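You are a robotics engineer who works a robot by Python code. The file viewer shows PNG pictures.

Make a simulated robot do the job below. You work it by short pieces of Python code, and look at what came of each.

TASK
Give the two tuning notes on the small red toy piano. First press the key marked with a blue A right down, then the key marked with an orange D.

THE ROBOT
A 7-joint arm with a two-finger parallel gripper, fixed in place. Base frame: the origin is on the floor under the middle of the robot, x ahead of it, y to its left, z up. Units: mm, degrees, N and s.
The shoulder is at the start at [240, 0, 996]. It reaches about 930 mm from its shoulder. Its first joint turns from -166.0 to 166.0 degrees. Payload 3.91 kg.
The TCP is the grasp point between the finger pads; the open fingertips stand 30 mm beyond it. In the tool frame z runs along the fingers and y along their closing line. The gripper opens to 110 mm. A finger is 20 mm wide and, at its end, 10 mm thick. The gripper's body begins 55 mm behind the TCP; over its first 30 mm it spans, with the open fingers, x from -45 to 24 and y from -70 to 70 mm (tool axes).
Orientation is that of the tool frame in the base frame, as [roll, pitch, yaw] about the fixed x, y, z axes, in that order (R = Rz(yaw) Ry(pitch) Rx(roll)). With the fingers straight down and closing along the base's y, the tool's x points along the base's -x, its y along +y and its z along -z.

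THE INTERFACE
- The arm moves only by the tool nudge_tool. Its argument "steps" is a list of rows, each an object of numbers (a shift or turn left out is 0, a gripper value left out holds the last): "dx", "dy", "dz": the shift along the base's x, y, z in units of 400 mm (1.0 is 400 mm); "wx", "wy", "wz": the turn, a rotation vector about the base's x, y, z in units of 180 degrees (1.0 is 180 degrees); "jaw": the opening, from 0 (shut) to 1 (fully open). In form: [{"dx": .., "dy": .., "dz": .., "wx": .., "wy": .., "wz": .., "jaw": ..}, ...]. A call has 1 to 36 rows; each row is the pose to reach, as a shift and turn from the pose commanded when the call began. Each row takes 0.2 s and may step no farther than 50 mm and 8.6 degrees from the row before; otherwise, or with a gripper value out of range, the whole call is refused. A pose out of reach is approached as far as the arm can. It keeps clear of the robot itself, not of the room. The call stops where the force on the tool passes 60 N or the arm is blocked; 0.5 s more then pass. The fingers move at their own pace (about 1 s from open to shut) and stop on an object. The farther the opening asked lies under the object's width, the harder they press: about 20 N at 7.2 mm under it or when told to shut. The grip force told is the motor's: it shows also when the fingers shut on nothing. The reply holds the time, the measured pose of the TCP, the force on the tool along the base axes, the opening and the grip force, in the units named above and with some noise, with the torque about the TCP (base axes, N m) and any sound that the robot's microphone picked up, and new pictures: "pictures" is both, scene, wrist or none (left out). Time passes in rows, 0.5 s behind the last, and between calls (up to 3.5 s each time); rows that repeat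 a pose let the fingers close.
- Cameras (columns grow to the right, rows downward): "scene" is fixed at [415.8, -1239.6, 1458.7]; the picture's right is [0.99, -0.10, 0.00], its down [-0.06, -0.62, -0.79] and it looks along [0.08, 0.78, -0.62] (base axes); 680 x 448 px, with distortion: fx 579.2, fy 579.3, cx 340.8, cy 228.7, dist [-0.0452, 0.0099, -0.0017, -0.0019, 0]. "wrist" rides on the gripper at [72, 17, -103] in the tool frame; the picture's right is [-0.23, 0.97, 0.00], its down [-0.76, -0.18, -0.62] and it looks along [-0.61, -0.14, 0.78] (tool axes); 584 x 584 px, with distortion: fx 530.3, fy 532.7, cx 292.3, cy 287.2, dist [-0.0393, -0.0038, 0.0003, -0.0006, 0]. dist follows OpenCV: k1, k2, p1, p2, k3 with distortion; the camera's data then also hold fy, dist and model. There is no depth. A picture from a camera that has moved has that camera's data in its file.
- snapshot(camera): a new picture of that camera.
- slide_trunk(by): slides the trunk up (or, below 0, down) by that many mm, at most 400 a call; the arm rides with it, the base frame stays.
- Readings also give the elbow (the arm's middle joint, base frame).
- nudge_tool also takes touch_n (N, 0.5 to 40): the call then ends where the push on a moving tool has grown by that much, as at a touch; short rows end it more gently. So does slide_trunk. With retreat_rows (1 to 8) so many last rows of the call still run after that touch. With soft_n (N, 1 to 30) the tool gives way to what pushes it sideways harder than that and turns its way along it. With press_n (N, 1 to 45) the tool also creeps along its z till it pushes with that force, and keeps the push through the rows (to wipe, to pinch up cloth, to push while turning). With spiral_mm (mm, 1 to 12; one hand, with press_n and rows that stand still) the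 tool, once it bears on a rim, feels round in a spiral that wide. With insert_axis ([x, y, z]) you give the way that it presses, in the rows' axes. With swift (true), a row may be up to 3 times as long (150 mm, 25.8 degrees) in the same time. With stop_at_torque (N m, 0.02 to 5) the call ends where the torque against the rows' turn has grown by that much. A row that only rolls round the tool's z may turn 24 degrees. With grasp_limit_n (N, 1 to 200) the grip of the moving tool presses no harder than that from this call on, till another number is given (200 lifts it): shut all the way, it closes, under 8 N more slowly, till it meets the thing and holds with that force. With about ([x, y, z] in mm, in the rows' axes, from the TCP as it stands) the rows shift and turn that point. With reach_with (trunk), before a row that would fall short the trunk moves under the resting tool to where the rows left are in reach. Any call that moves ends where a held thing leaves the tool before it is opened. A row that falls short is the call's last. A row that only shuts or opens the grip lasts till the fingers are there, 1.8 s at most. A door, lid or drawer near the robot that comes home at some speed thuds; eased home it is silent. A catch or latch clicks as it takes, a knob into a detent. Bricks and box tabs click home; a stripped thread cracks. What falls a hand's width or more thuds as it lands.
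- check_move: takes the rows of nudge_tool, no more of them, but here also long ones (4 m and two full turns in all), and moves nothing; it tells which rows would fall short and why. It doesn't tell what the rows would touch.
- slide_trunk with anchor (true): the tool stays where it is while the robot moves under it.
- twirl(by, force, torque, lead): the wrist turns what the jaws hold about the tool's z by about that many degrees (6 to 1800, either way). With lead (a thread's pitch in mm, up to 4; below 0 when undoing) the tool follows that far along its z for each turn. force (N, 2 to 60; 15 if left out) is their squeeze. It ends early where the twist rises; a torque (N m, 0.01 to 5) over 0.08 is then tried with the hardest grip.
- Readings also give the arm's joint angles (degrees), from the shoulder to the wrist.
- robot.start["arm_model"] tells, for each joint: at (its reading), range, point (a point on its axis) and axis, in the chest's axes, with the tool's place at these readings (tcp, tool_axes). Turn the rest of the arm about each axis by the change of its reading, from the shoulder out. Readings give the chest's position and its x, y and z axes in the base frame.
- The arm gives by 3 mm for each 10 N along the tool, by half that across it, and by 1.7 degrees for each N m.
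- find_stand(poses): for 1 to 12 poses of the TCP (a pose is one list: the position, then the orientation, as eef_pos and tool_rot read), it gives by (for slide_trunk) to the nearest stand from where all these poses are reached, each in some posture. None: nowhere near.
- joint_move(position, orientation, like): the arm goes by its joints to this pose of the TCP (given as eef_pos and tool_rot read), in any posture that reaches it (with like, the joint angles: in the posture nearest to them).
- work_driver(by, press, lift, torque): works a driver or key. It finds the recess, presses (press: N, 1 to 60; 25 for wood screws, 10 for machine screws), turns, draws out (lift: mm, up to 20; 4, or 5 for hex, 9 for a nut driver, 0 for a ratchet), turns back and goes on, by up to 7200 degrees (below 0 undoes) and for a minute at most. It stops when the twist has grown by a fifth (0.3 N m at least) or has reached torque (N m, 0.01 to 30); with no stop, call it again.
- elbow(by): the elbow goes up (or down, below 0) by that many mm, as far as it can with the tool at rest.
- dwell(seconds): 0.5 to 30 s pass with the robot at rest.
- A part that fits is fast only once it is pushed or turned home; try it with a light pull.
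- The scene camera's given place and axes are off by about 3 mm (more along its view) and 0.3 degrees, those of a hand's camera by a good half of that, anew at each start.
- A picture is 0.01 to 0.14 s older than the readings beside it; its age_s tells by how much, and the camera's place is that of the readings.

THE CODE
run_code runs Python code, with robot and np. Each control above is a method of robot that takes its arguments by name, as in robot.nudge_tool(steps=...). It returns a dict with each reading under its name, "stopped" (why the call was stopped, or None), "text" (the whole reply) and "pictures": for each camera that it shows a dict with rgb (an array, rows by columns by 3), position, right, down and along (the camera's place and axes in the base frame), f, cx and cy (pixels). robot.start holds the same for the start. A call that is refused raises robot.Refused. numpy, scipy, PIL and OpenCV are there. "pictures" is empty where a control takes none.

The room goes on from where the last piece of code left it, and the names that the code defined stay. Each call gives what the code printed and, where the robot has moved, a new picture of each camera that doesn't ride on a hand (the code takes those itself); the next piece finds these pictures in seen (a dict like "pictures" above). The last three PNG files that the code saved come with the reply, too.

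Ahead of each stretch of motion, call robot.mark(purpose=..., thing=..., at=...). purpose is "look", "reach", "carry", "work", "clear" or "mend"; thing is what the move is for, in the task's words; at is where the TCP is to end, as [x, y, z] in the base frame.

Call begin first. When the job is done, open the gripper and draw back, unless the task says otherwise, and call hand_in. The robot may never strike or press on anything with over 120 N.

Request:
begin()

```text
The code runs in /workdir/runs/start0.
t: 0.0
eef_pos: [623.4, -239.0, 960.3]
tool_rot: [-179.9, 0.1, 180.0]
wrist_force: [-0.4, 0.6, 0.2]
wrist_torque: [0.0, 0.01, 0.0]
opening: 109.7
finger_force: 0.0
joint angles: [82.8, 89.9, -64.1, 107.7, -81.8, 114.7, -153.3]
elbow: [316.6, -353.1, 1011.1]
trunk travel left (down, up): [-511.0, 171.0]
chest position: [139.5, 0.3, 996.6]
chest axes: [[1.0, 0.0, 0.0], [0.0, 1.0, 0.0], [0.0, 0.0, 1.0]]
at 0 s; pictures: scene
```

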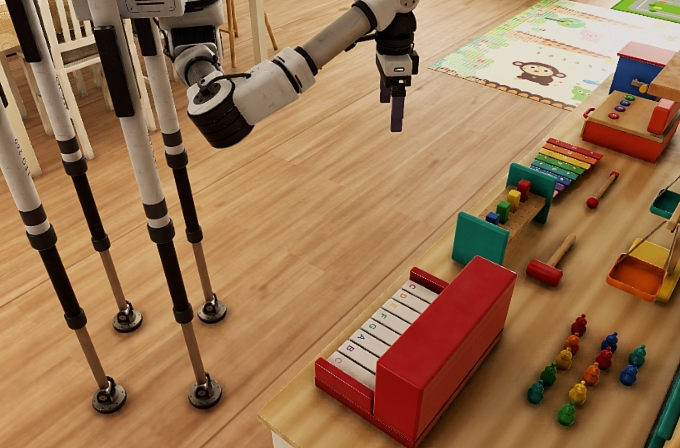

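```python
from PIL import Image
import cv2, json
print({k:v for k,v in robot.start.items() if k not in('pictures','text')})
s=robot.snapshot(camera='scene'); sc=s['pictures']['scene']
print({k:v for k,v in sc.items() if k!='rgb'})
w=robot.snapshot(camera='wrist'); wr=w['pictures']['wrist']
print({k:v for k,v in wr.items() if k!='rgb'})
Image.fromarray(sc['rgb'][240:448,290:540]).resize((1250,1040),Image.LANCZOS).save('a.png')
Image.fromarray(wr['rgb']).save('w.png')
```

```text
{'stopped': None, 't': 0.0, 'eef_pos': [623.4, -239.0, 960.3], 'tool_rot': [-179.9, 0.1, 180.0], 'wrist_force': [-0.4, 0.6, 0.2], 'wrist_torque': [0.0, 0.01, 0.0], 'opening': 109.7, 'finger_force': 0.0, 'joint angles': [82.8, 89.9, -64.1, 107.7, -81.8, 114.7, -153.3], 'elbow': [316.6, -353.1, 1011.1], 'trunk travel left (down, up)': [-511.0, 171.0], 'chest position': [139.5, 0.3, 996.6], 'chest axes': [[1.0, 0.0, 0.0], [0.0, 1.0, 0.0], [0.0, 0.0, 1.0]], 'arm_model': {'at': [82.82, 89.86, -64.05, 107.75, -81.77, 114.69, -153.33], 'range': [[-164.0, 164.0], [-66.0, 124.0], [-147.0, 147.0], [2.0, 147.0], [-164.0, 164.0], [-115.0, 115.0], [-172.0, 172.0]], 'point': [[100.0, 0.0, 100.0], [100.0, 0.0, 0.0], [113.5, -107.2, -0.3], [176.5, -353.2, 14.6], [283.8, -338.3, 67.3], [482.5, -238.4, 169.5], [482.5, -238.4, 99.5]], 'axis': [[0.0, 0.0, -1.0], [-0.9922, -0.125, 0.0], [0.125, -0.9922, -0.0024], [-0.4339, -0.0569, 0.8992], [0.8117, 0.4084, 0.4175], [-0.4491, 0.8935, -0.0009], [0.0002, -0.0009, -1.0]], 'slides': [False, False, False, False, False, False, False], 'tcp': [482.5, -238.6, -35.5], 'tool_axes': [[-1.0, -0.0002, -0.0002], [-0.0002, 1.0, -0.0009], [0.0002, -0.0009, -1.0]]}}
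{'position': array([  415.8, -1239.6,  1458.7]), 'right': array([ 0.9946, -0.1035,  0.    ]), 'down': array([-0.064 , -0.6152, -0.7858]), 'along': array([ 0.0813,  0.7816, -0.6185]), 'f': 579.2, 'cx': 340.8, 'cy': 228.7, 'fy': 579.3, 'dist': array([-0.0452,  0.0099, -0.0017, -0.0019,  0.    ]), 'model': 'radial', 'age_s': 0.041}
{'position': array([ 549.4, -220.5, 1062.8]), 'right': array([ 0.2284,  0.9736, -0.0011]), 'down': array([ 0.7608, -0.1779,  0.6241]), 'along': array([ 0.6075, -0.1433, -0.7813]), 'f': 530.3, 'cx': 292.3, 'cy': 287.2, 'fy': 532.7, 'dist': array([-0.0393, -0.0038,  0.0003, -0.0006,  0.    ]), 'model': 'radial', 'age_s': 0.052}
at 0 s; pictures: a.png, w.png
```

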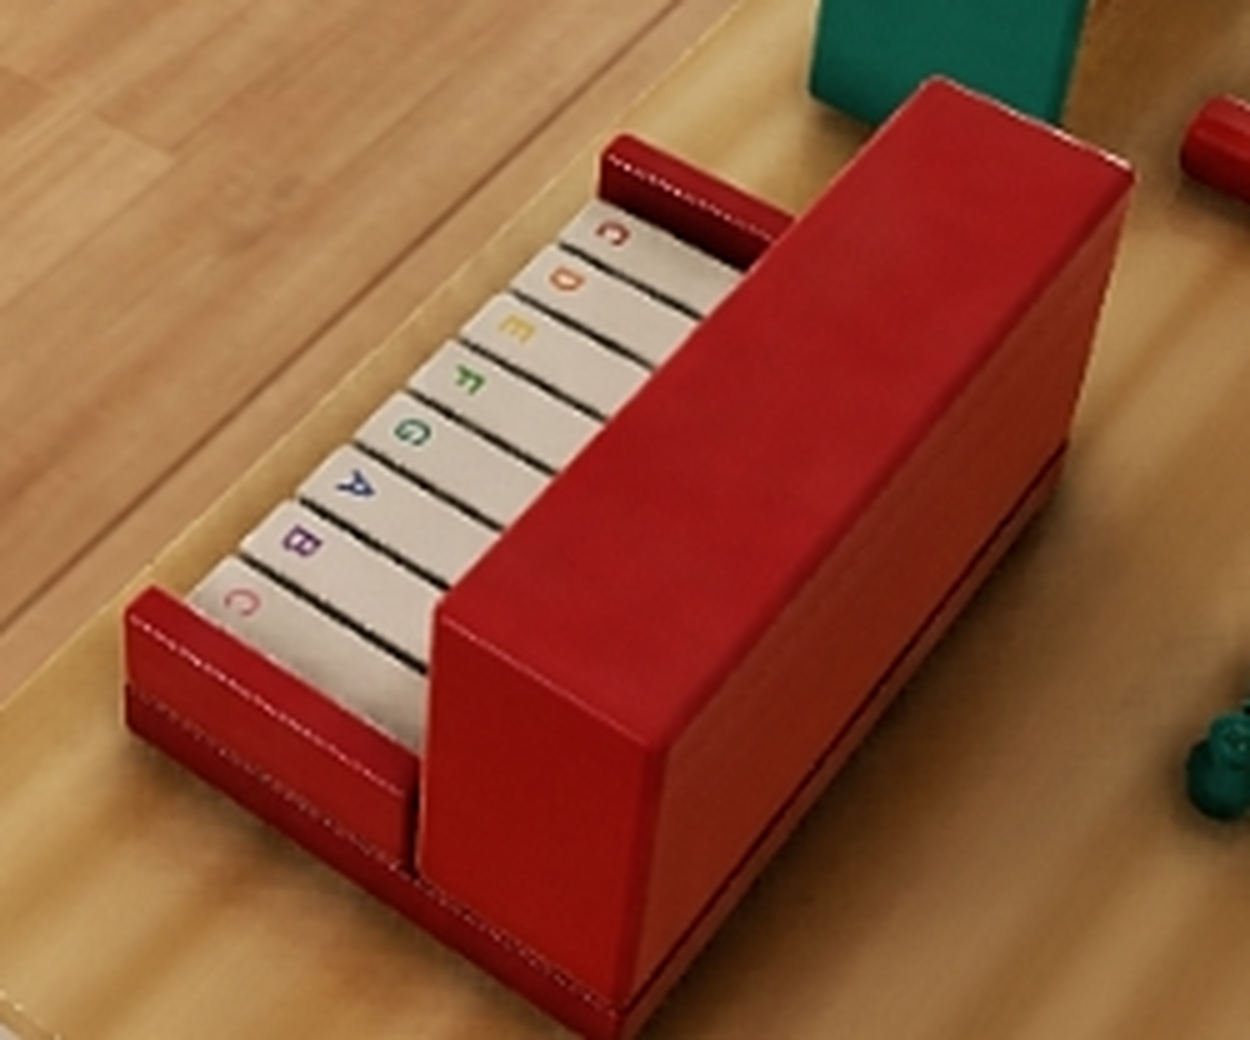

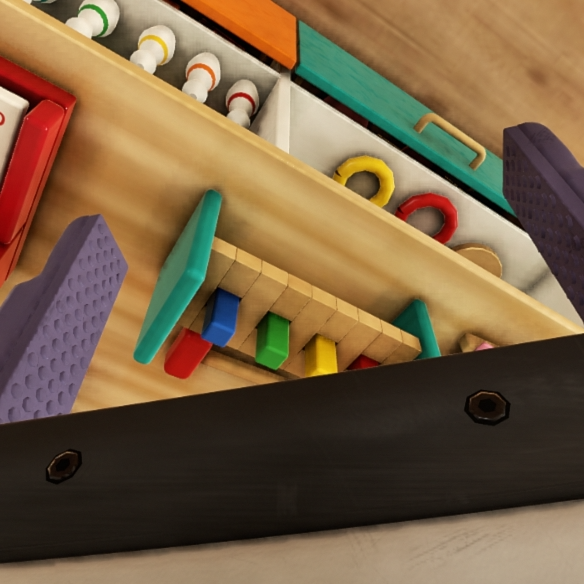

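```python
def K(c): return np.array([[c['f'],0,c['cx']],[0,c.get('fy',c['f']),c['cy']],[0,0,1.]])
def Rm(c): return np.array([c['right'],c['down'],c['along']]).T
def ray(c,p):
    u=cv2.undistortPoints(np.array([[p]],float),K(c),np.array(c['dist'],float))[0,0]
    d=Rm(c)@np.array([u[0],u[1],1]); return np.array(c['position'],float),d/np.linalg.norm(d)
def onz(c,p,z):
    o,d=ray(c,p); return o+d*(z-o[2])/d[2]
def proj(c,P):
    P=np.atleast_2d(np.array(P,float)); q=(P-c['position'])@Rm(c)
    return cv2.projectPoints(q,np.zeros(3),np.zeros(3),K(c),np.array(c['dist'],float))[0][:,0]
def tri(*cp):
    A=np.zeros((3,3));b=np.zeros(3);rs=[]
    for c,p in cp:
        o,d=ray(c,p);M=np.eye(3)-np.outer(d,d);A+=M;b+=M@o;rs.append((o,M))
    X=np.linalg.solve(A,b);return X,[np.linalg.norm(M@(X-o)) for o,M in rs]
def crop(c,x0,y0,x1,y1,k,name):
    Image.fromarray(c['rgb'][y0:y1,x0:x1]).resize(((x1-x0)*k,(y1-y0)*k),Image.BICUBIC).save(name)
crop(wr,0,50,130,300,5,'w.png')
crop(sc,380,250,480,330,12,'a.png')
crop(sc,430,150,580,290,7,'b.png')
```

```text
at 0 s; pictures: w.png, a.png, b.png
```

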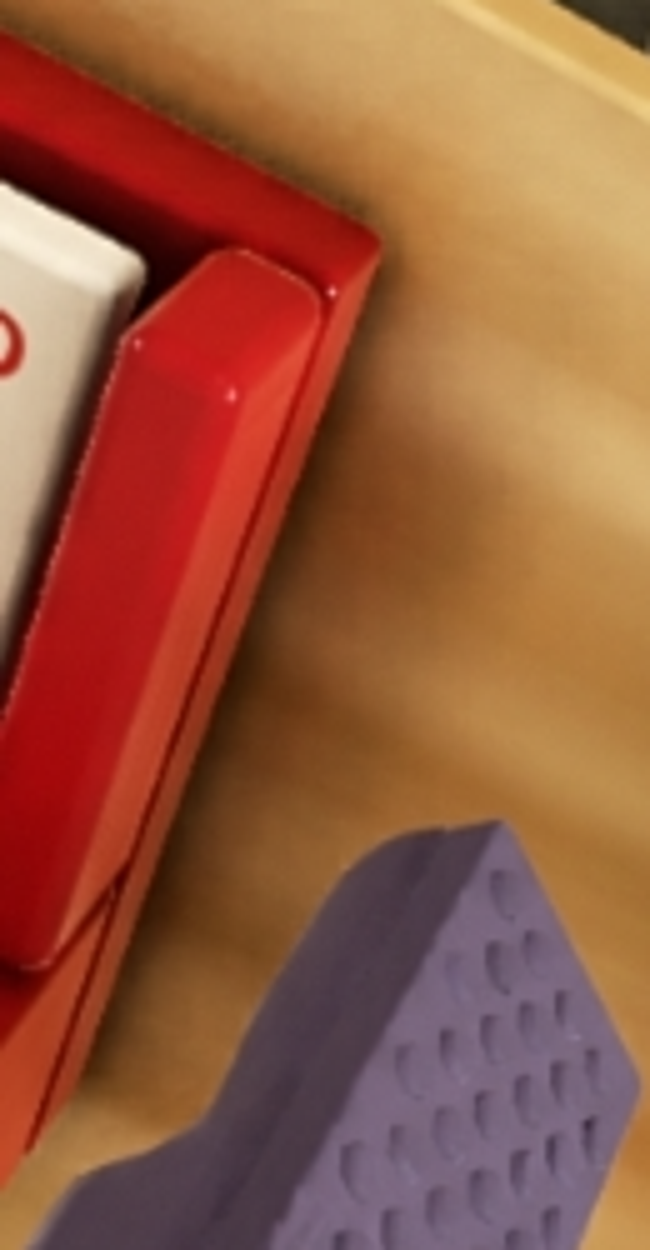

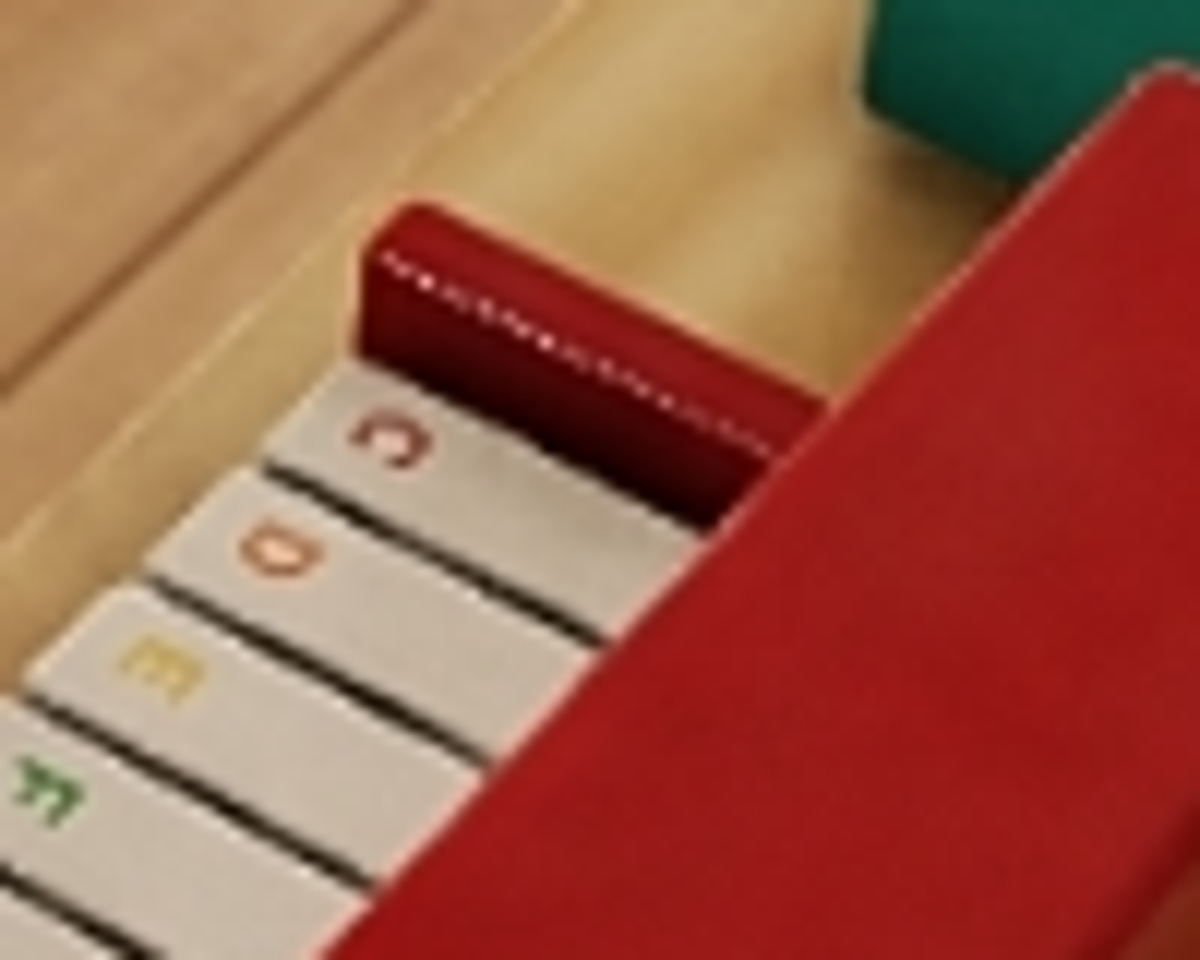

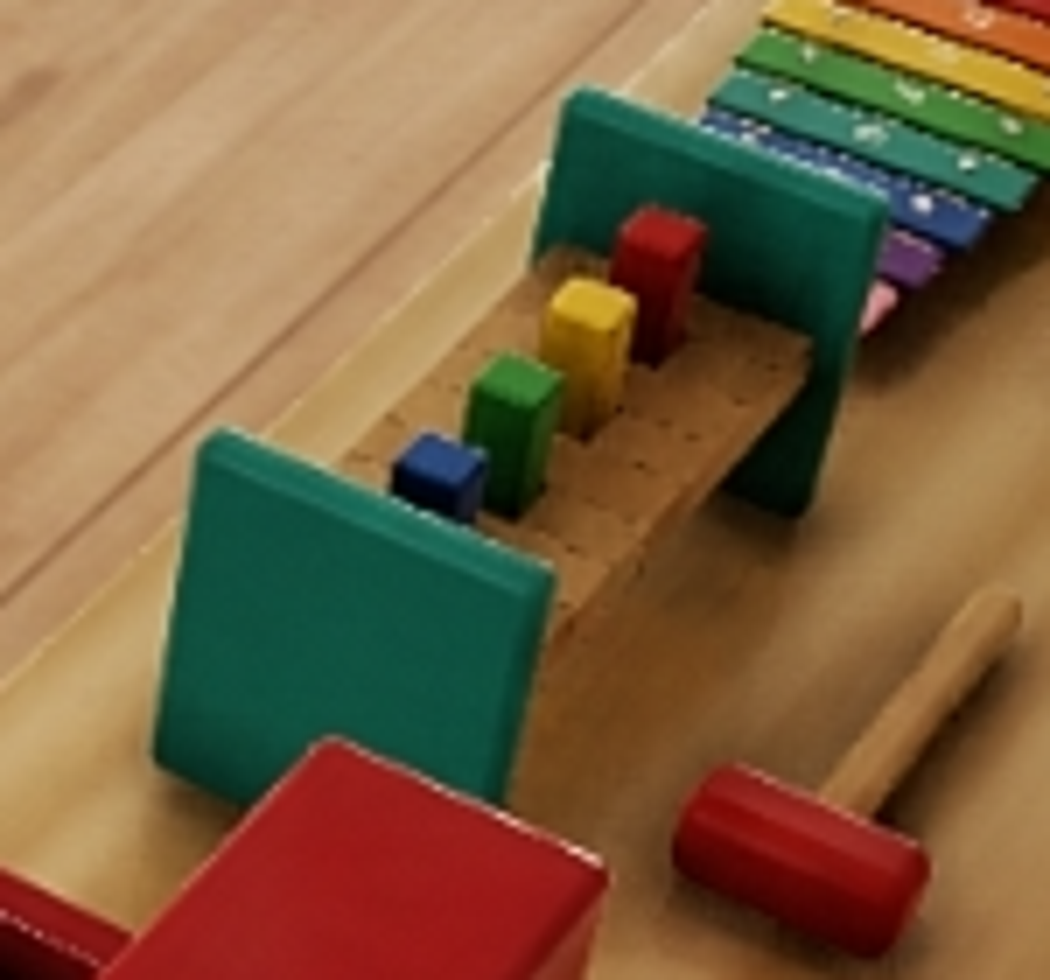

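```python
for n,a,b in [('cheek in',(410.3,270.3),(25.1,117.9)),('cheek out',(414.1,266.4),(46.5,128.5)),('keyC',(408.8,279.3),(23.5,108.5)),('teal bottom',(451.7,258),(210,190)),('blue peg',(492.3,215.3),(216,331))]:
    print(n,tri((sc,a),(wr,b)))
zk=tri((sc,(408.8,279.3)),(wr,(23.5,108.5)))[0][2]
def s5(x,y): return (290+x/5-.5,240+y/5-.5)
L={'C':(613,234),'D':(565,279),'E':(516,328),'F':(468,379),'G':(412,432),'A':(355,486),'B':(300,543),'C2':(241,603)}
for k,v in L.items(): print(k,onz(sc,s5(*v),zk).round(1))
for v in [(598,200),(558,243),(510,291),(459,339),(407,390),(354,443),(297,498),(238,556)]: print(onz(sc,s5(*v),zk).round(1))
print('gap',[onz(sc,s5(*v),zk).round(1) for v in [(297,498),(450,590),(354,443),(503,530)]])
for z in (zk+60,zk+80,zk+100):
    print(z,[onz(sc,s5(*v),z).round(0) for v in [(437,605),(935,77),(1135,170),(655,750)]])
print([onz(sc,s5(*v),zk+20).round(0) for v in [(128,612),(408,795)]])
```

```text
cheek in (array([ 636.39390532, -431.68142233,  706.77744308]), [np.float64(1.8981373675546467), np.float64(1.8981373675546007)])
cheek out (array([ 646.518156  , -420.93843819,  706.53277558]), [np.float64(2.3629231761345504), np.float64(2.3629231761346055)])
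keyC (array([ 633.63179627, -438.97540558,  690.21468176]), [np.float64(2.2697927357915955), np.float64(2.2697927357916576)])
teal bottom (array([ 747.75745455, -341.37870934,  649.68587214]), [np.float64(1.2389345333715502), np.float64(1.2389345333717845)])
blue peg (array([ 815.81017454, -344.68831245,  759.05409438]), [np.float64(0.9085744150728108), np.float64(0.9085744150728905)])
C [ 633.8 -459.3  690.2]
D [ 611.  -481.3  690.2]
E [ 588.3 -504.5  690.2]
F [ 566.7 -527.9  690.2]
G [ 542.9 -551.1  690.2]
A [ 519.5 -573.9  690.2]
B [ 497.6 -597.2  690.2]
C2 [ 475.1 -620.7  690.2]
[ 631.7 -440.1  690.2]
[ 612.  -461.9  690.2]
[ 589.4 -485.3  690.2]
[ 566.6 -507.8  690.2]
[ 544.  -530.9  690.2]
[ 521.8 -554.1  690.2]
[ 498.9 -577.2  690.2]
[ 476.  -600.6  690.2]
gap [array([ 498.9, -577.2,  690.2]), array([ 545.3, -622.7,  690.2]), array([ 521.8, -554.1,  690.2]), array([ 567.4, -598.8,  690.2])]
750.2146817634327 [array([ 530., -676.,  750.]), array([ 754., -450.,  750.]), array([ 812., -508.,  750.]), array([ 586., -736.,  750.])]
770.2146817634327 [array([ 527., -692.,  770.]), array([ 745., -472.,  770.]), array([ 801., -529.,  770.]), array([ 581., -750.,  770.])]
790.2146817634327 [array([ 524., -708.,  790.]), array([ 735., -494.,  790.]), array([ 789., -549.,  790.]), array([ 576., -765.,  790.])]
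[array([ 437., -637.,  710.]), array([ 517., -716.,  710.])]
at 0 s; pictures: none, as the robot has not moved
```

```python
from scipy.spatial.transform import Rotation as Ro
def rows(d,rv=(0,0,0),n=10,jaw=None,ease=True):
    out=[]
    for i in range(1,n+1):
        t=i/n; s=(3*t*t-2*t**3) if ease else t
        r=dict(dx=d[0]*s/400,dy=d[1]*s/400,dz=d[2]*s/400,wx=rv[0]*s/180,wy=rv[1]*s/180,wz=rv[2]*s/180)
        if jaw is not None: r['jaw']=jaw
        out.append({k:float(v) for k,v in r.items()})
    return out
p0=np.array(robot.start['eef_pos'])
u=np.array([.713,-.701,0]); 
hA=np.array([519.5,-573.9,770])+u*8
hD=np.array([611,-481.3,770])+u*8
R1=rows(hA-p0,(0,0,-44.5),14,jaw=0)
print(robot.check_move(steps=R1)['text'])
def row(p,rz=-44.5): d=(p-p0)/400; return dict(dx=d[0],dy=d[1],dz=d[2],wz=rz/180)
dz=np.array([0,0,1.])
print(robot.check_move(steps=R1+[row(hA-65*dz),row(hA-25*dz),row(hD-25*dz),row(hD-65*dz),row(hD+60*dz-60*u)])['text'])
crop(sc,360,0,440,145,7,'b.png')
```

```text
every row is in reach
every row is in reach
at 0 s; pictures: scene, b.png
```

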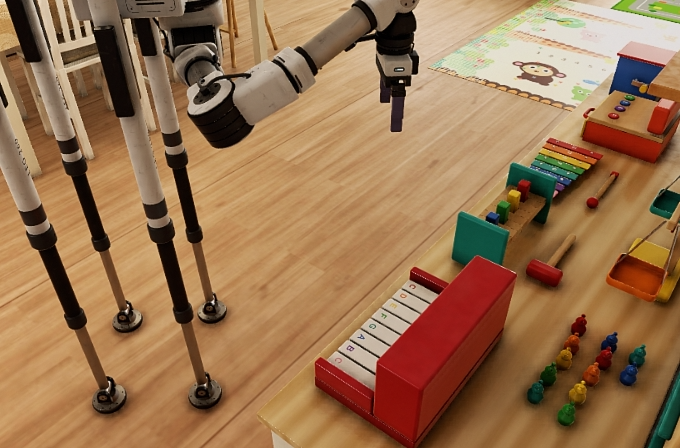

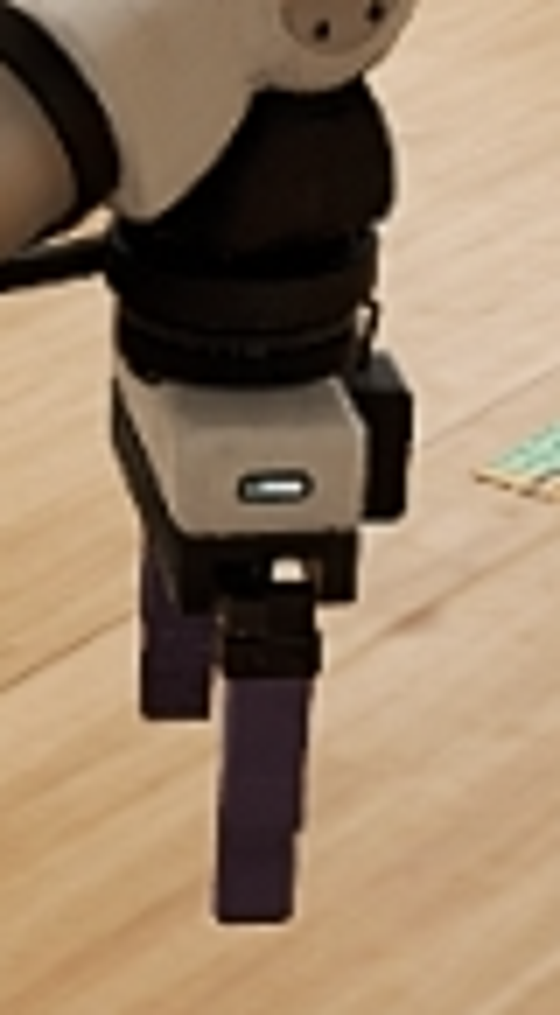

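```python
hA=np.array([519.5,-573.9,755])+u*8
robot.mark(purpose='reach',thing='key marked with a blue A',at=hA.round(1).tolist())
r=robot.nudge_tool(steps=rows(hA-p0,(0,0,-44.5),14,jaw=0),pictures='both')
print(r['text'])
w1=r['pictures']['wrist']; s1=r['pictures']['scene']
crop(w1,0,0,584,584,2,'w.png'); crop(s1,290,200,480,420,5,'a.png')
```

```text
t: 3.2
eef_pos: [524.2, -578.8, 754.6]
tool_rot: [179.9, -0.1, 135.4]
wrist_force: [0.0, -1.1, -0.2]
wrist_torque: [0.02, 0.02, -0.02]
opening: 0.1
finger_force: 16.2
joint angles: [96.4, 87.0, -91.2, 64.8, -92.1, 87.5, -166.9]
elbow: [235.2, -360.2, 974.8]
joints allow a turn about the tool's z of: [340.0, 0.0]
trunk travel left (down, up): [-511.0, 171.0]
chest position: [139.5, 0.2, 996.4]
chest axes: [[1.0, 0.0, 0.0], [0.0, 1.0, 0.0001], [0.0, -0.0001, 1.0]]
at 3 s; pictures: scene, w.png, a.png
```

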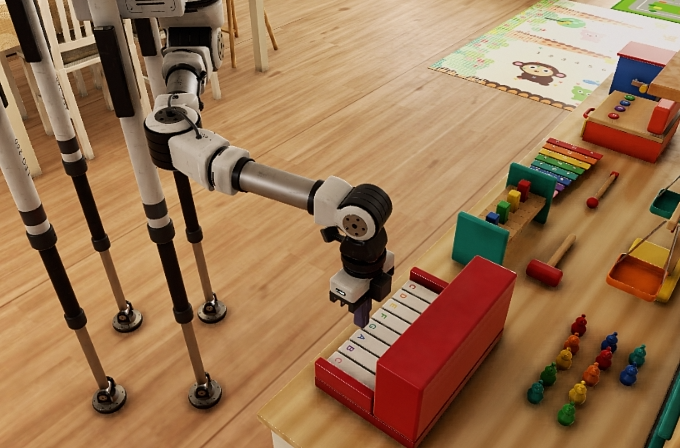

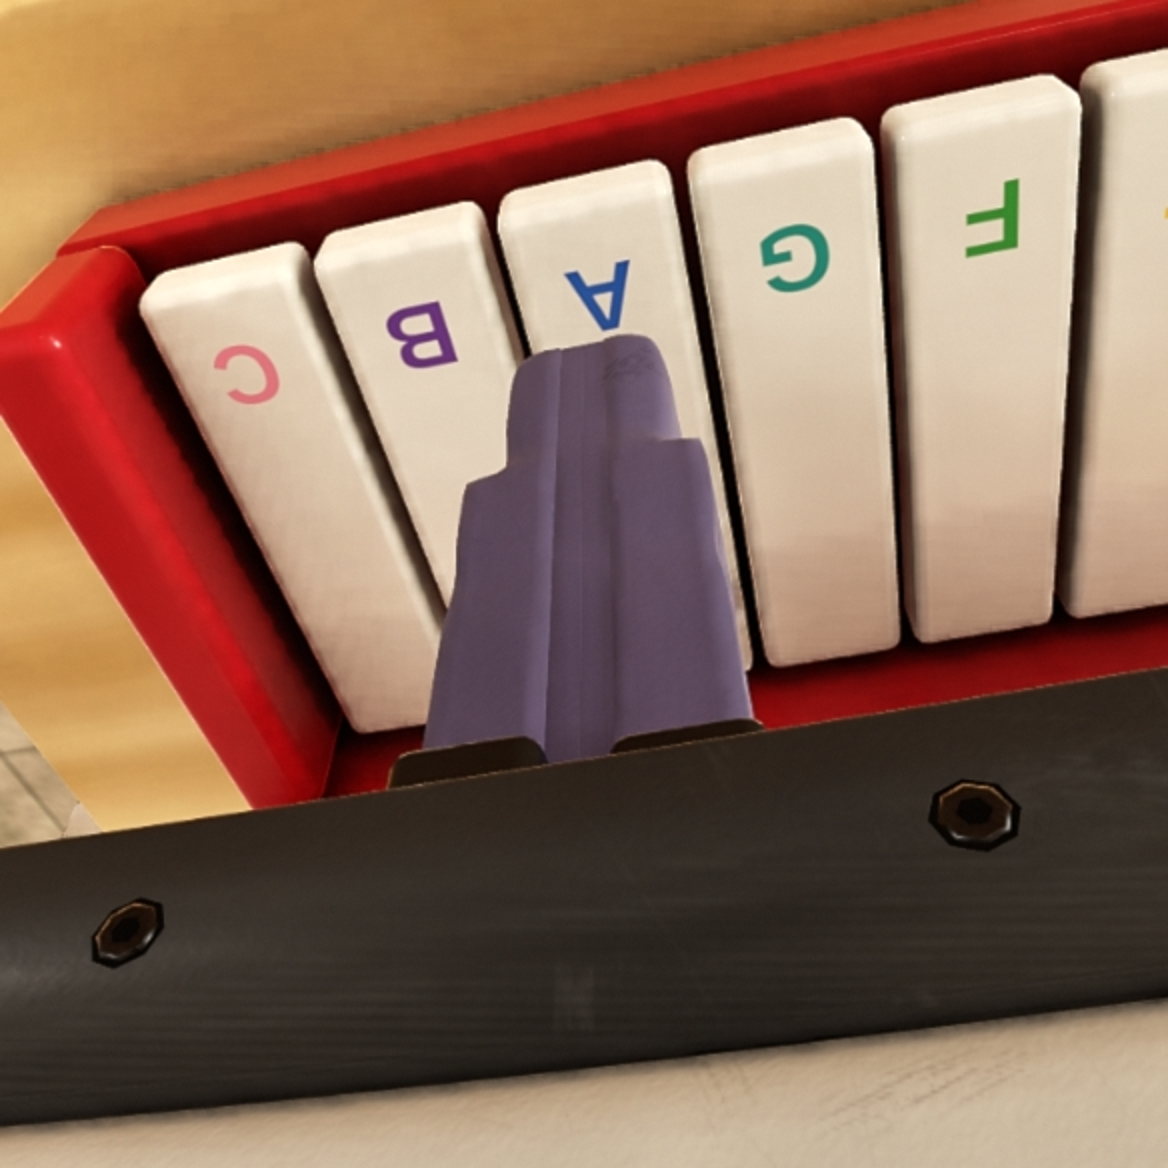

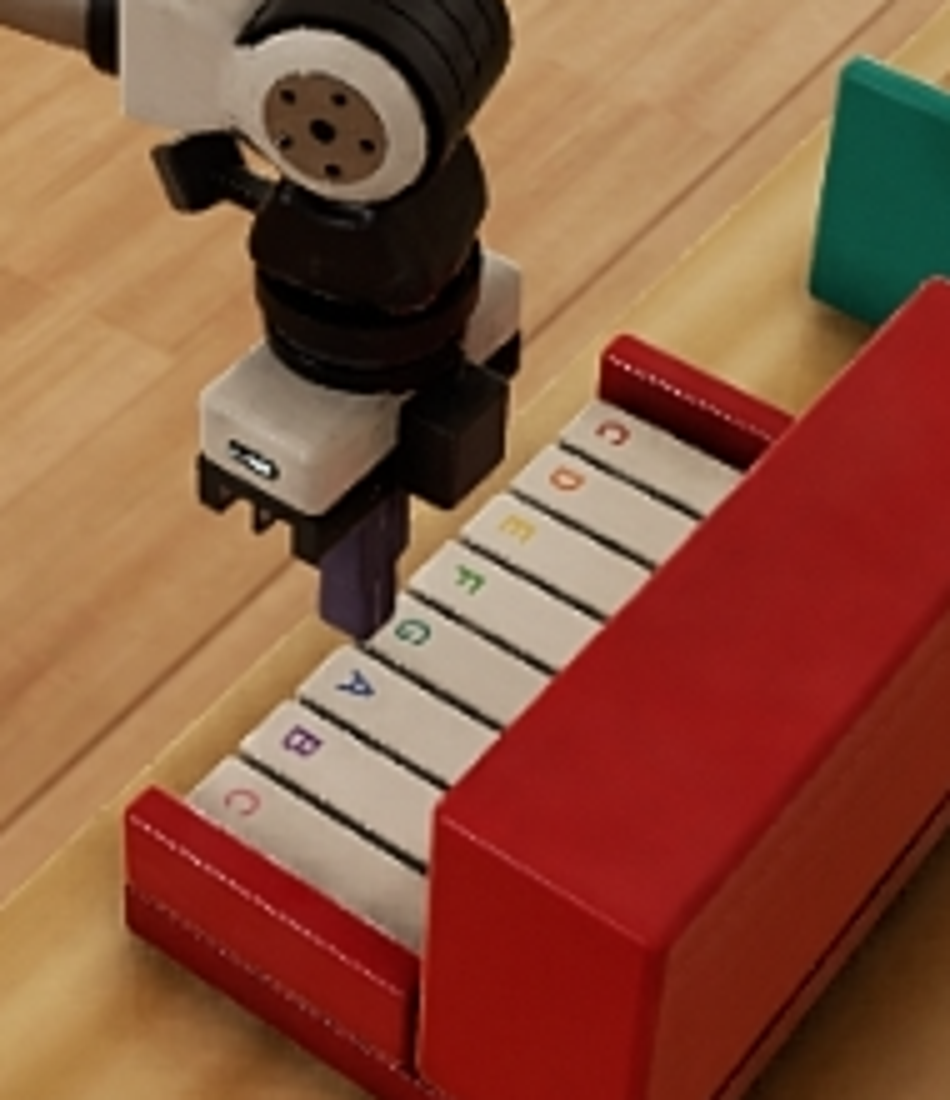

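```python
def h(x,y): return (x/2-.5,y/2-.5)
W={'F':(994,220),'G':(795,258),'A':(603,294),'B':(421,335),'C2':(246,374)}
for k in W: print(k,tri((sc,s5(*L[k])),(w1,h(*W[k]))))
v=np.array([.701,.713,0]); tcp=np.array(r['eef_pos'])
for z in (682,686,690,694):
    print(z,{k:((onz(w1,h(*W[k]),z)-tcp)@np.array([u,v]).T).round(1).tolist() for k in W})
    print('  edges',[((onz(w1,h(*p),z)-tcp)@np.array([u,v]).T).round(1).tolist() for p in [(500,232),(672,198),(693,195),(768,660),(874,158),(899,640),(886,152),(918,636),(1080,115),(1052,618)]])
    print('  lowC corner',((onz(wr,(23.5,108.5),z)-tcp)@np.array([u,v]).T).round(1))
# finger tip check
for a in (-10,0,10): print(proj(w1,tcp-30*dz-10*u+a*v)*2+1)
print((proj(s1,[tcp-30*dz+10*u-10*v,tcp-30*dz-10*u-10*v,tcp-30*dz+10*u+10*v])-[290,200]+.5)*5)
```

```text
F (array([ 567.43600344, -531.05433526,  694.90578713]), [np.float64(1.7782530231708793), np.float64(1.7782530231708813)])
G (array([ 544.7056108 , -553.01167303,  693.6342615 ]), [np.float64(2.455062234301441), np.float64(2.455062234301369)])
A (array([ 521.96178774, -574.9807777 ,  692.36032594]), [np.float64(2.71585634143429), np.float64(2.7158563414341486)])
B (array([ 500.04796995, -597.92573401,  691.41846029]), [np.float64(2.559207666313668), np.float64(2.559207666313698)])
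C2 (array([ 477.42708071, -621.23754043,  690.69469857]), [np.float64(2.40123626209377), np.float64(2.4012362620938528)])
682 {'F': [4.1, 69.9], 'G': [3.3, 36.0], 'A': [2.2, 2.3], 'B': [2.2, -31.4], 'C2': [2.0, -65.6]}
  edges [[-12.7, -12.3], [-11.7, 17.2], [-11.4, 20.7], [96.2, 19.6], [-10.8, 50.6], [97.0, 49.1], [-11.3, 52.6], [96.8, 53.3], [-10.4, 83.7], [98.4, 82.8]]
  lowC corner [-13.3 175.7]
686 {'F': [2.4, 68.7], 'G': [1.5, 35.6], 'A': [0.4, 2.6], 'B': [0.4, -30.3], 'C2': [0.3, -63.7]}
  edges [[-14.1, -11.6], [-13.1, 17.2], [-12.8, 20.6], [92.4, 19.5], [-12.2, 49.9], [93.2, 48.3], [-12.7, 51.8], [93.0, 52.5], [-11.8, 82.1], [94.5, 81.3]]
  lowC corner [-15.6 176.7]
690 {'F': [0.6, 67.5], 'G': [-0.2, 35.2], 'A': [-1.3, 2.9], 'B': [-1.3, -29.2], 'C2': [-1.5, -61.8]}
  edges [[-15.5, -11.0], [-14.5, 17.2], [-14.3, 20.5], [88.5, 19.4], [-13.6, 49.1], [89.3, 47.6], [-14.1, 51.0], [89.1, 51.6], [-13.2, 80.6], [90.6, 79.8]]
  lowC corner [-17.9 177.7]
694 {'F': [-1.2, 66.3], 'G': [-2.0, 34.7], 'A': [-3.0, 3.3], 'B': [-3.0, -28.1], 'C2': [-3.2, -60.0]}
  edges [[-16.9, -10.3], [-16.0, 17.2], [-15.7, 20.4], [84.7, 19.4], [-15.1, 48.3], [85.4, 46.9], [-15.6, 50.2], [85.2, 50.8], [-14.7, 79.1], [86.7, 78.3]]
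  lowC corner [-20.2 178.7]
[[502.18099405 359.84338073]]
[[571.96828579 344.60652246]]
[[643.08264555 329.1687767 ]]
[[378.67688058 659.43751965]
 [331.31205077 631.66948889]
 [413.92056066 624.57898312]]
at 3 s; pictures: none, as the robot has not moved
```

```python
def press_rows(side,fast,slow,step=1.8):
    out=[];n=int(np.ceil(fast/5))
    for i in range(1,n+1):
        d=side*i/n-dz*fast*i/n; out.append(d)
    m=int(np.ceil(slow/step))
    for i in range(1,m+1): out.append(side-dz*(fast+slow*i/m))
    return [dict(dx=float(d[0]/400),dy=float(d[1]/400),dz=float(d[2]/400)) for d in out]
robot.mark(purpose='work',thing='key marked with a blue A',at=[float(hA[0]+1),float(hA[1]+1),709.0])
r=robot.nudge_tool(steps=press_rows(v*1.5,29,25),touch_n=6,pictures='both')
print(r['text'])
w2=r['pictures']['wrist']; s2=r['pictures']['scene']
crop(w2,0,0,584,584,2,'w.png'); crop(s2,290,200,480,420,5,'a.png')
```

```text
t: 7.3
eef_pos: [525.6, -577.7, 710.8]
tool_rot: [179.9, 0.2, 135.5]
wrist_force: [0.5, 0.9, 0.2]
wrist_torque: [-0.01, 0.0, -0.01]
opening: 0.1
finger_force: 15.7
joint angles: [95.7, 83.8, -93.4, 63.4, -94.0, 84.1, -167.4]
elbow: [240.6, -357.7, 955.5]
joints allow a turn about the tool's z of: [340.0, 0.0]
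trunk travel left (down, up): [-511.0, 171.0]
chest position: [139.5, 0.3, 996.3]
chest axes: [[1.0, 0.0, 0.0], [0.0, 1.0, 0.0], [0.0, 0.0, 1.0]]
heard: click
stopped in row 18: the force on the tool changed by as much as was asked; the commanded pose now lies on the row's line, as far along as the tool got
at 7 s; pictures: scene, w.png, a.png
```

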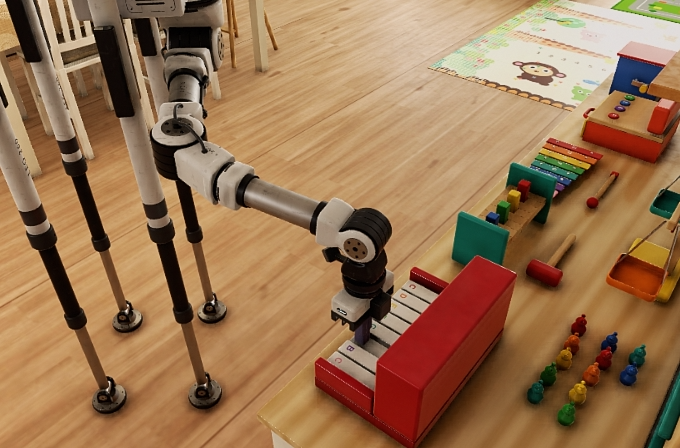

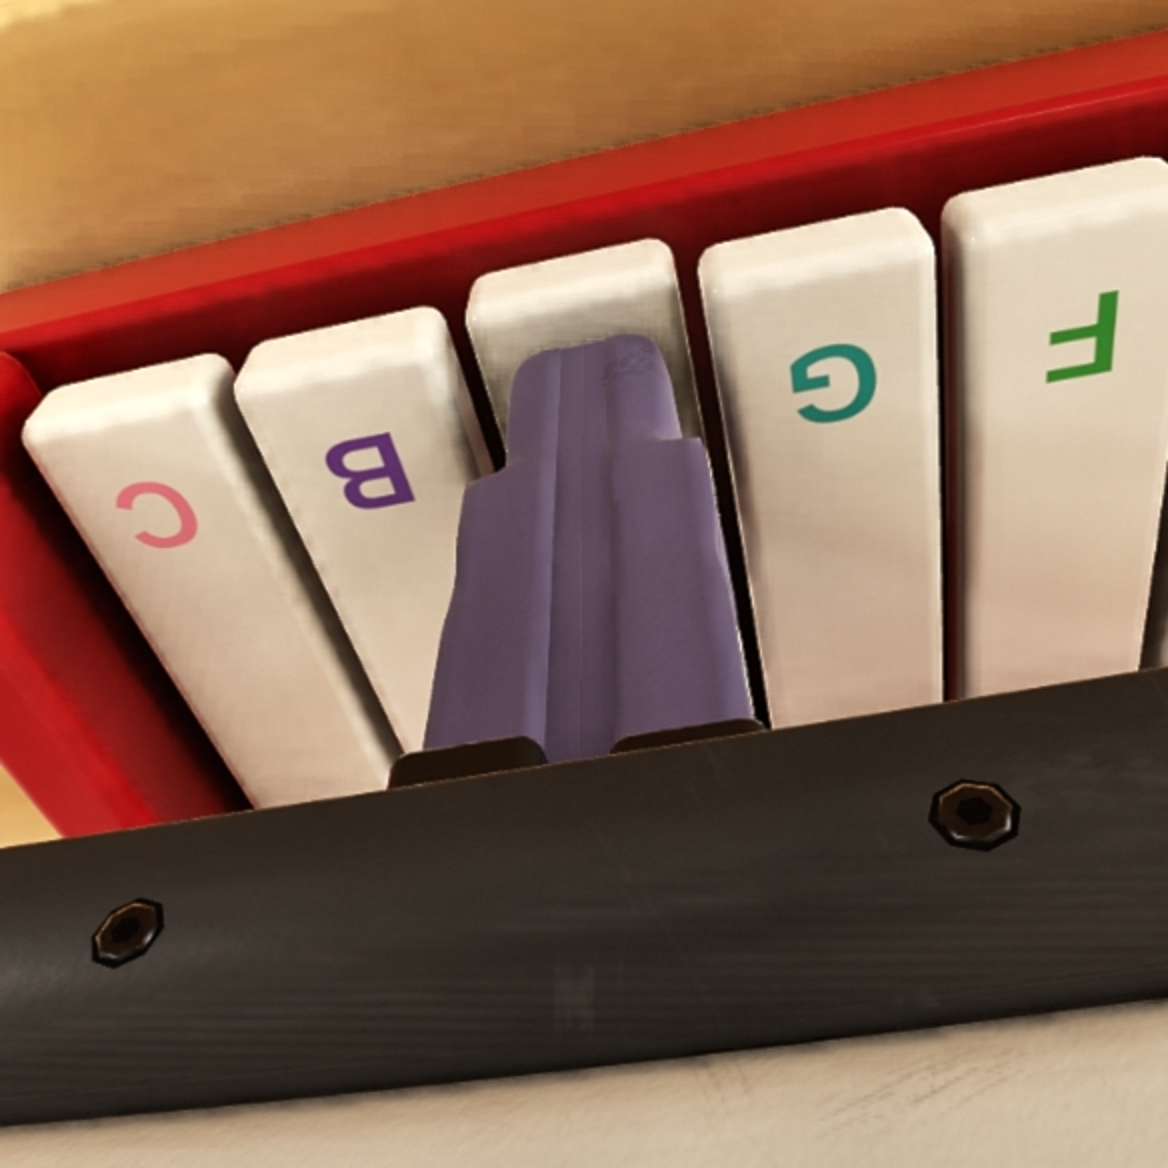

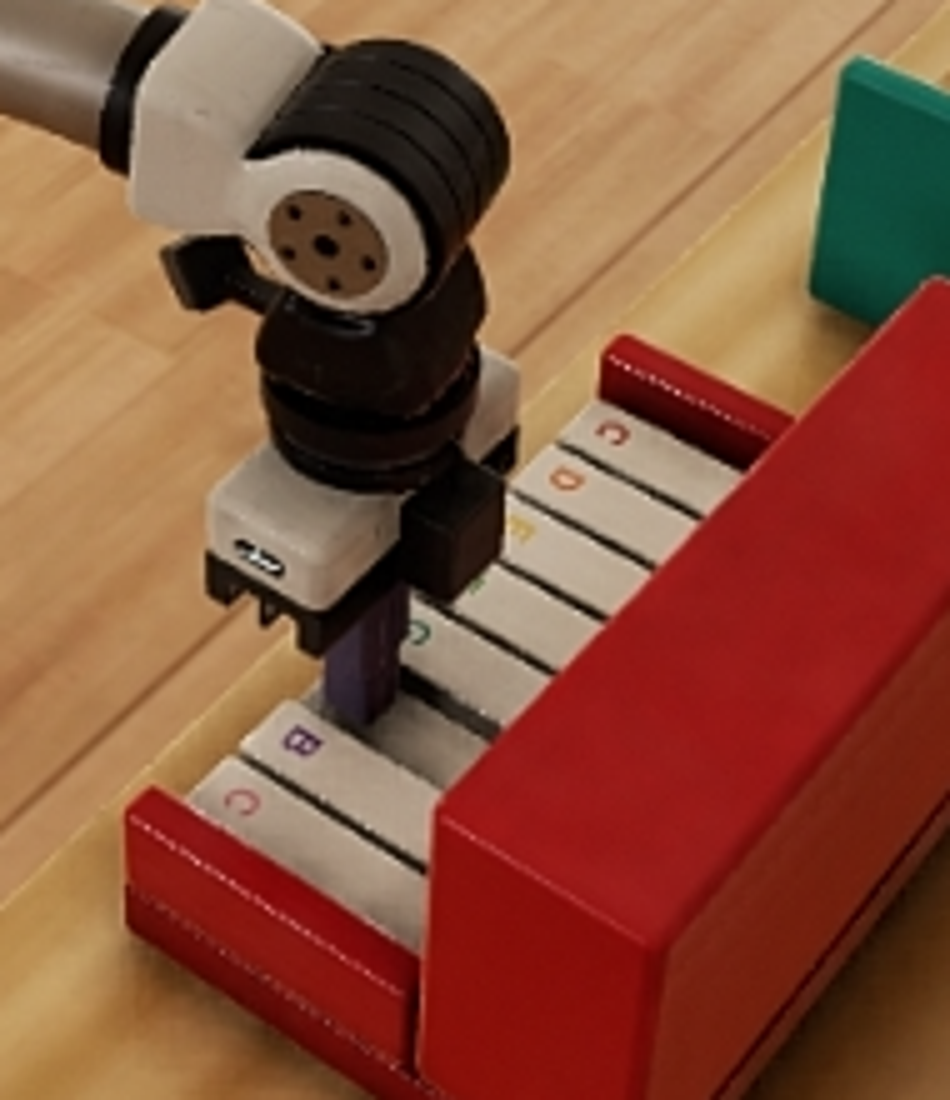

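```python
W2={'F':(1083,337),'G':(834,383),'B':(369,471),'C2':(157,514)}
P={}
for k in W2:
    P[k],e=tri((w1,h(*W[k])),(w2,h(*W2[k]))); print(k,P[k].round(1),np.round(e,2))
t2=np.array(r['eef_pos'])
for z in (686,688,690,692):
    Q={k:onz(w2,h(*W2[k]),z) for k in W2}
    st=(Q['F']-Q['C2'])/4
    print(z,st.round(2),np.linalg.norm(st).round(2),{k:((Q[k]-t2)@np.array([u,v]).T).round(1).tolist() for k in Q},((onz(wr,(23.5,108.5),z)-t2)@np.array([u,v]).T).round(1))
```

```text
F [ 572.5 -531.9  688.7] [0.68 0.68]
G [ 546.5 -552.9  694.7] [0.56 0.56]
B [ 501.9 -595.   697.5] [0.07 0.07]
C2 [ 480.1 -618.4  695.6] [0.16 0.16]
686 [23.59 23.43  0.  ] 33.25 {'F': [3.3, 66.0], 'G': [2.8, 32.9], 'B': [1.8, -33.5], 'C2': [1.7, -67.0]} [-15.9 174.9]
688 [23.22 23.07  0.  ] 32.73 {'F': [2.1, 65.2], 'G': [1.6, 32.7], 'B': [0.7, -32.7], 'C2': [0.5, -65.7]} [-17.  175.4]
690 [22.85 22.7   0.  ] 32.21 {'F': [0.9, 64.4], 'G': [0.4, 32.4], 'B': [-0.5, -31.9], 'C2': [-0.6, -64.4]} [-18.2 175.9]
692 [22.48 22.34  0.  ] 31.69 {'F': [-0.3, 63.6], 'G': [-0.7, 32.1], 'B': [-1.6, -31.2], 'C2': [-1.8, -63.1]} [-19.3 176.5]
at 7 s; pictures: none, as the robot has not moved
```

```python
sh=np.array([.706,.708,0])*129.3
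fr=[0,0,.02,.14,.35,.6,.82,.96,1.0]; zz=[6,17,28,37,41,41,38,33,28]
st=[dict(dx=float(sh[0]*f/400),dy=float(sh[1]*f/400),dz=z/400) for f,z in zip(fr,zz)]
print(robot.check_move(steps=st)['text'])
robot.mark(purpose='reach',thing='key marked with an orange D',at=(t2+sh+28*dz).round(1).tolist())
r=robot.nudge_tool(steps=st,pictures='both')
print(r['text'])
w3=r['pictures']['wrist']; s3=r['pictures']['scene']
crop(w3,0,0,584,584,2,'w.png'); crop(s3,290,200,480,420,5,'a.png')
```

```text
every row is in reach
t: 9.5
eef_pos: [616.9, -485.2, 737.5]
tool_rot: [-180.0, 0.2, 135.5]
wrist_force: [0.6, 0.0, -0.3]
wrist_torque: [0.02, 0.0, 0.01]
opening: 0.1
finger_force: 16.5
joint angles: [89.4, 86.0, -93.0, 74.2, -93.0, 86.0, -150.5]
elbow: [277.1, -359.6, 969.5]
joints allow a turn about the tool's z of: [320.0, -20.0]
trunk travel left (down, up): [-511.0, 171.0]
chest position: [139.6, 0.3, 996.3]
chest axes: [[1.0, 0.0, -0.0001], [0.0, 1.0, 0.0], [0.0001, 0.0, 1.0]]
at 9 s; pictures: scene, w.png, a.png
```

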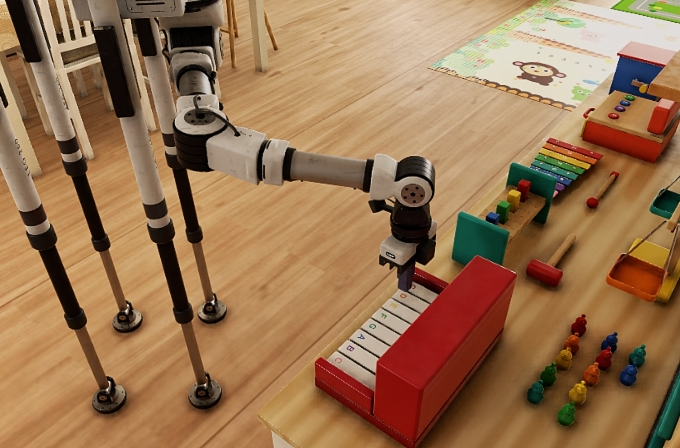

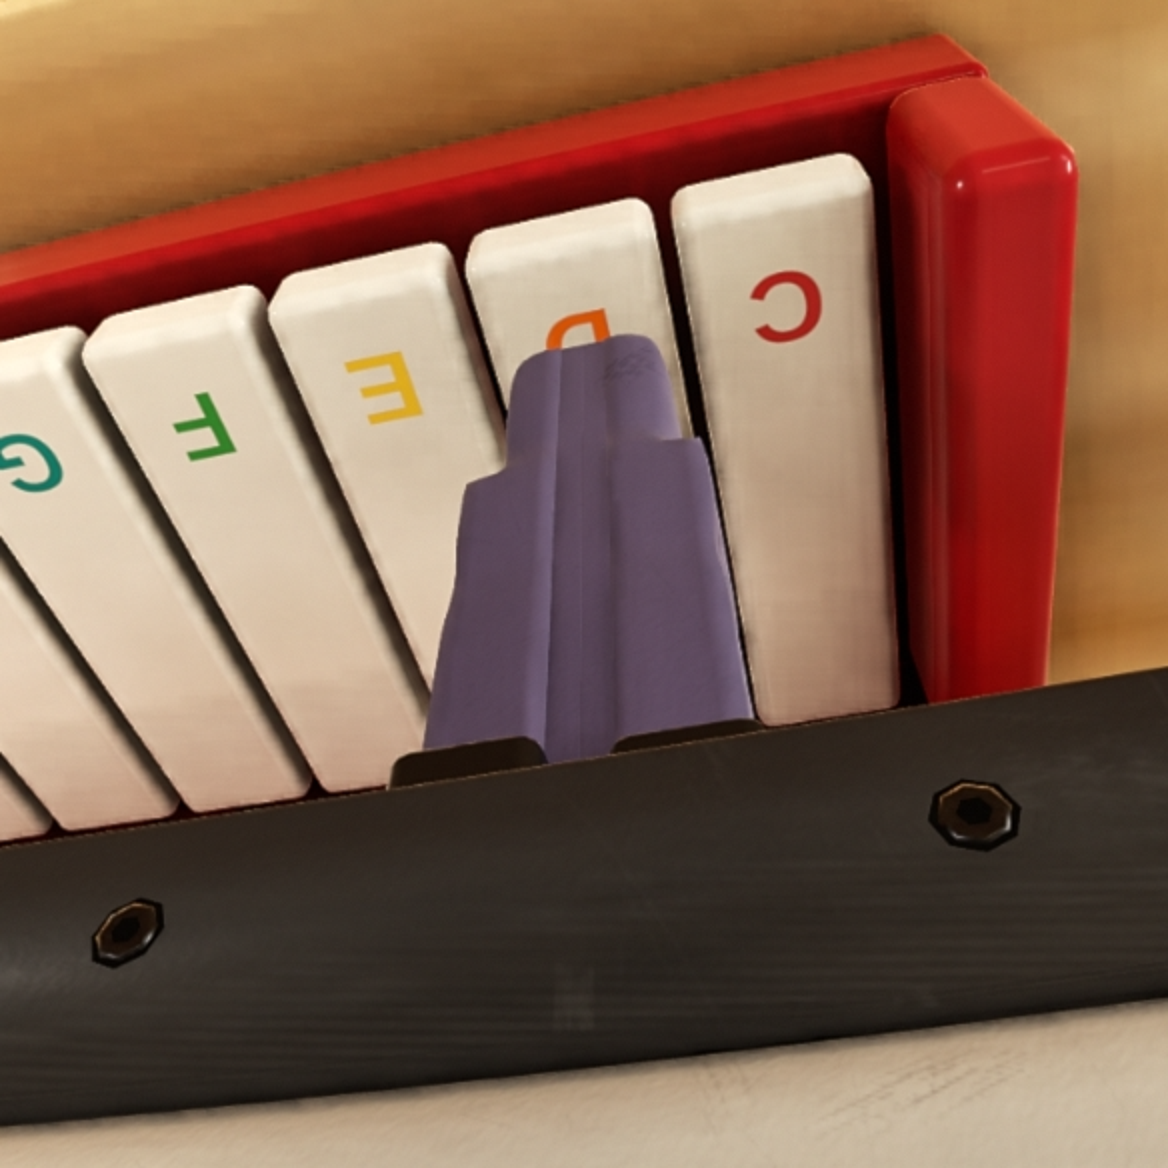

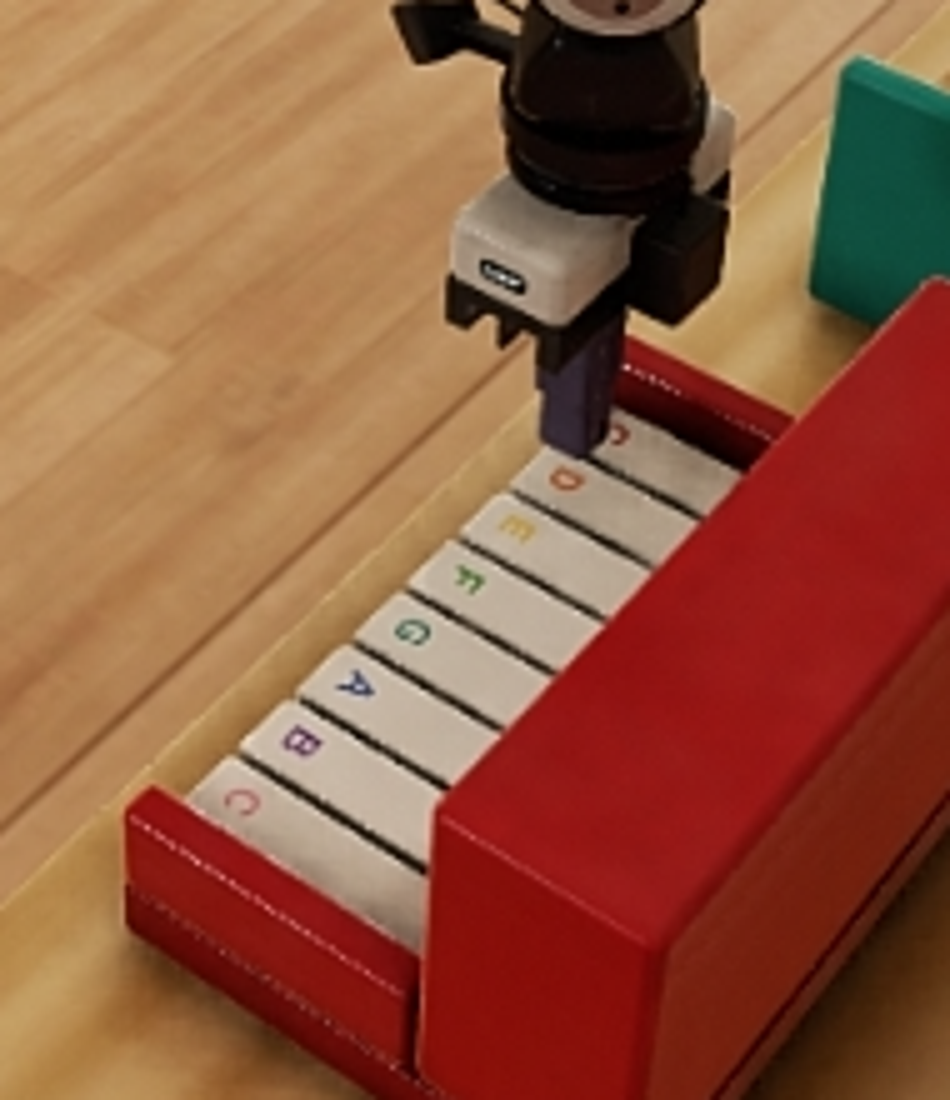

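```python
t3=np.array(r['eef_pos'])
mid=(onz(w3,h(386,388),690)+onz(w3,h(786,307),690))/2
off=float((mid-t3)@v)-0.25; print(off); assert abs(off)<4
robot.mark(purpose='work',thing='key marked with an orange D',at=[float(t3[0]+off*v[0]),float(t3[1]+off*v[1]),710.0])
r=robot.nudge_tool(steps=press_rows(v*off,13,24),touch_n=6,pictures='both')
print(r['text'])
w4=r['pictures']['wrist']; s4=r['pictures']['scene']
crop(w4,0,0,584,584,2,'w.png'); crop(s4,290,200,480,420,5,'a.png')
```

```text
-0.9582854269841516
t: 12.9
eef_pos: [616.7, -487.8, 710.6]
tool_rot: [179.9, 0.2, 135.5]
wrist_force: [-0.1, 0.0, 0.9]
wrist_torque: [0.0, -0.01, 0.03]
opening: 0.1
finger_force: 15.8
joint angles: [89.2, 84.1, -94.5, 73.1, -94.3, 83.9, -151.1]
elbow: [278.6, -359.4, 955.6]
joints allow a turn about the tool's z of: [340.0, -20.0]
trunk travel left (down, up): [-511.0, 171.0]
chest position: [139.5, 0.3, 996.3]
chest axes: [[1.0, 0.0, 0.0], [0.0, 1.0, 0.0], [0.0, 0.0, 1.0]]
heard: click
stopped in row 15: the force on the tool changed by as much as was asked; the commanded pose now lies on the row's line, as far along as the tool got
at 13 s; pictures: scene, w.png, a.png
```

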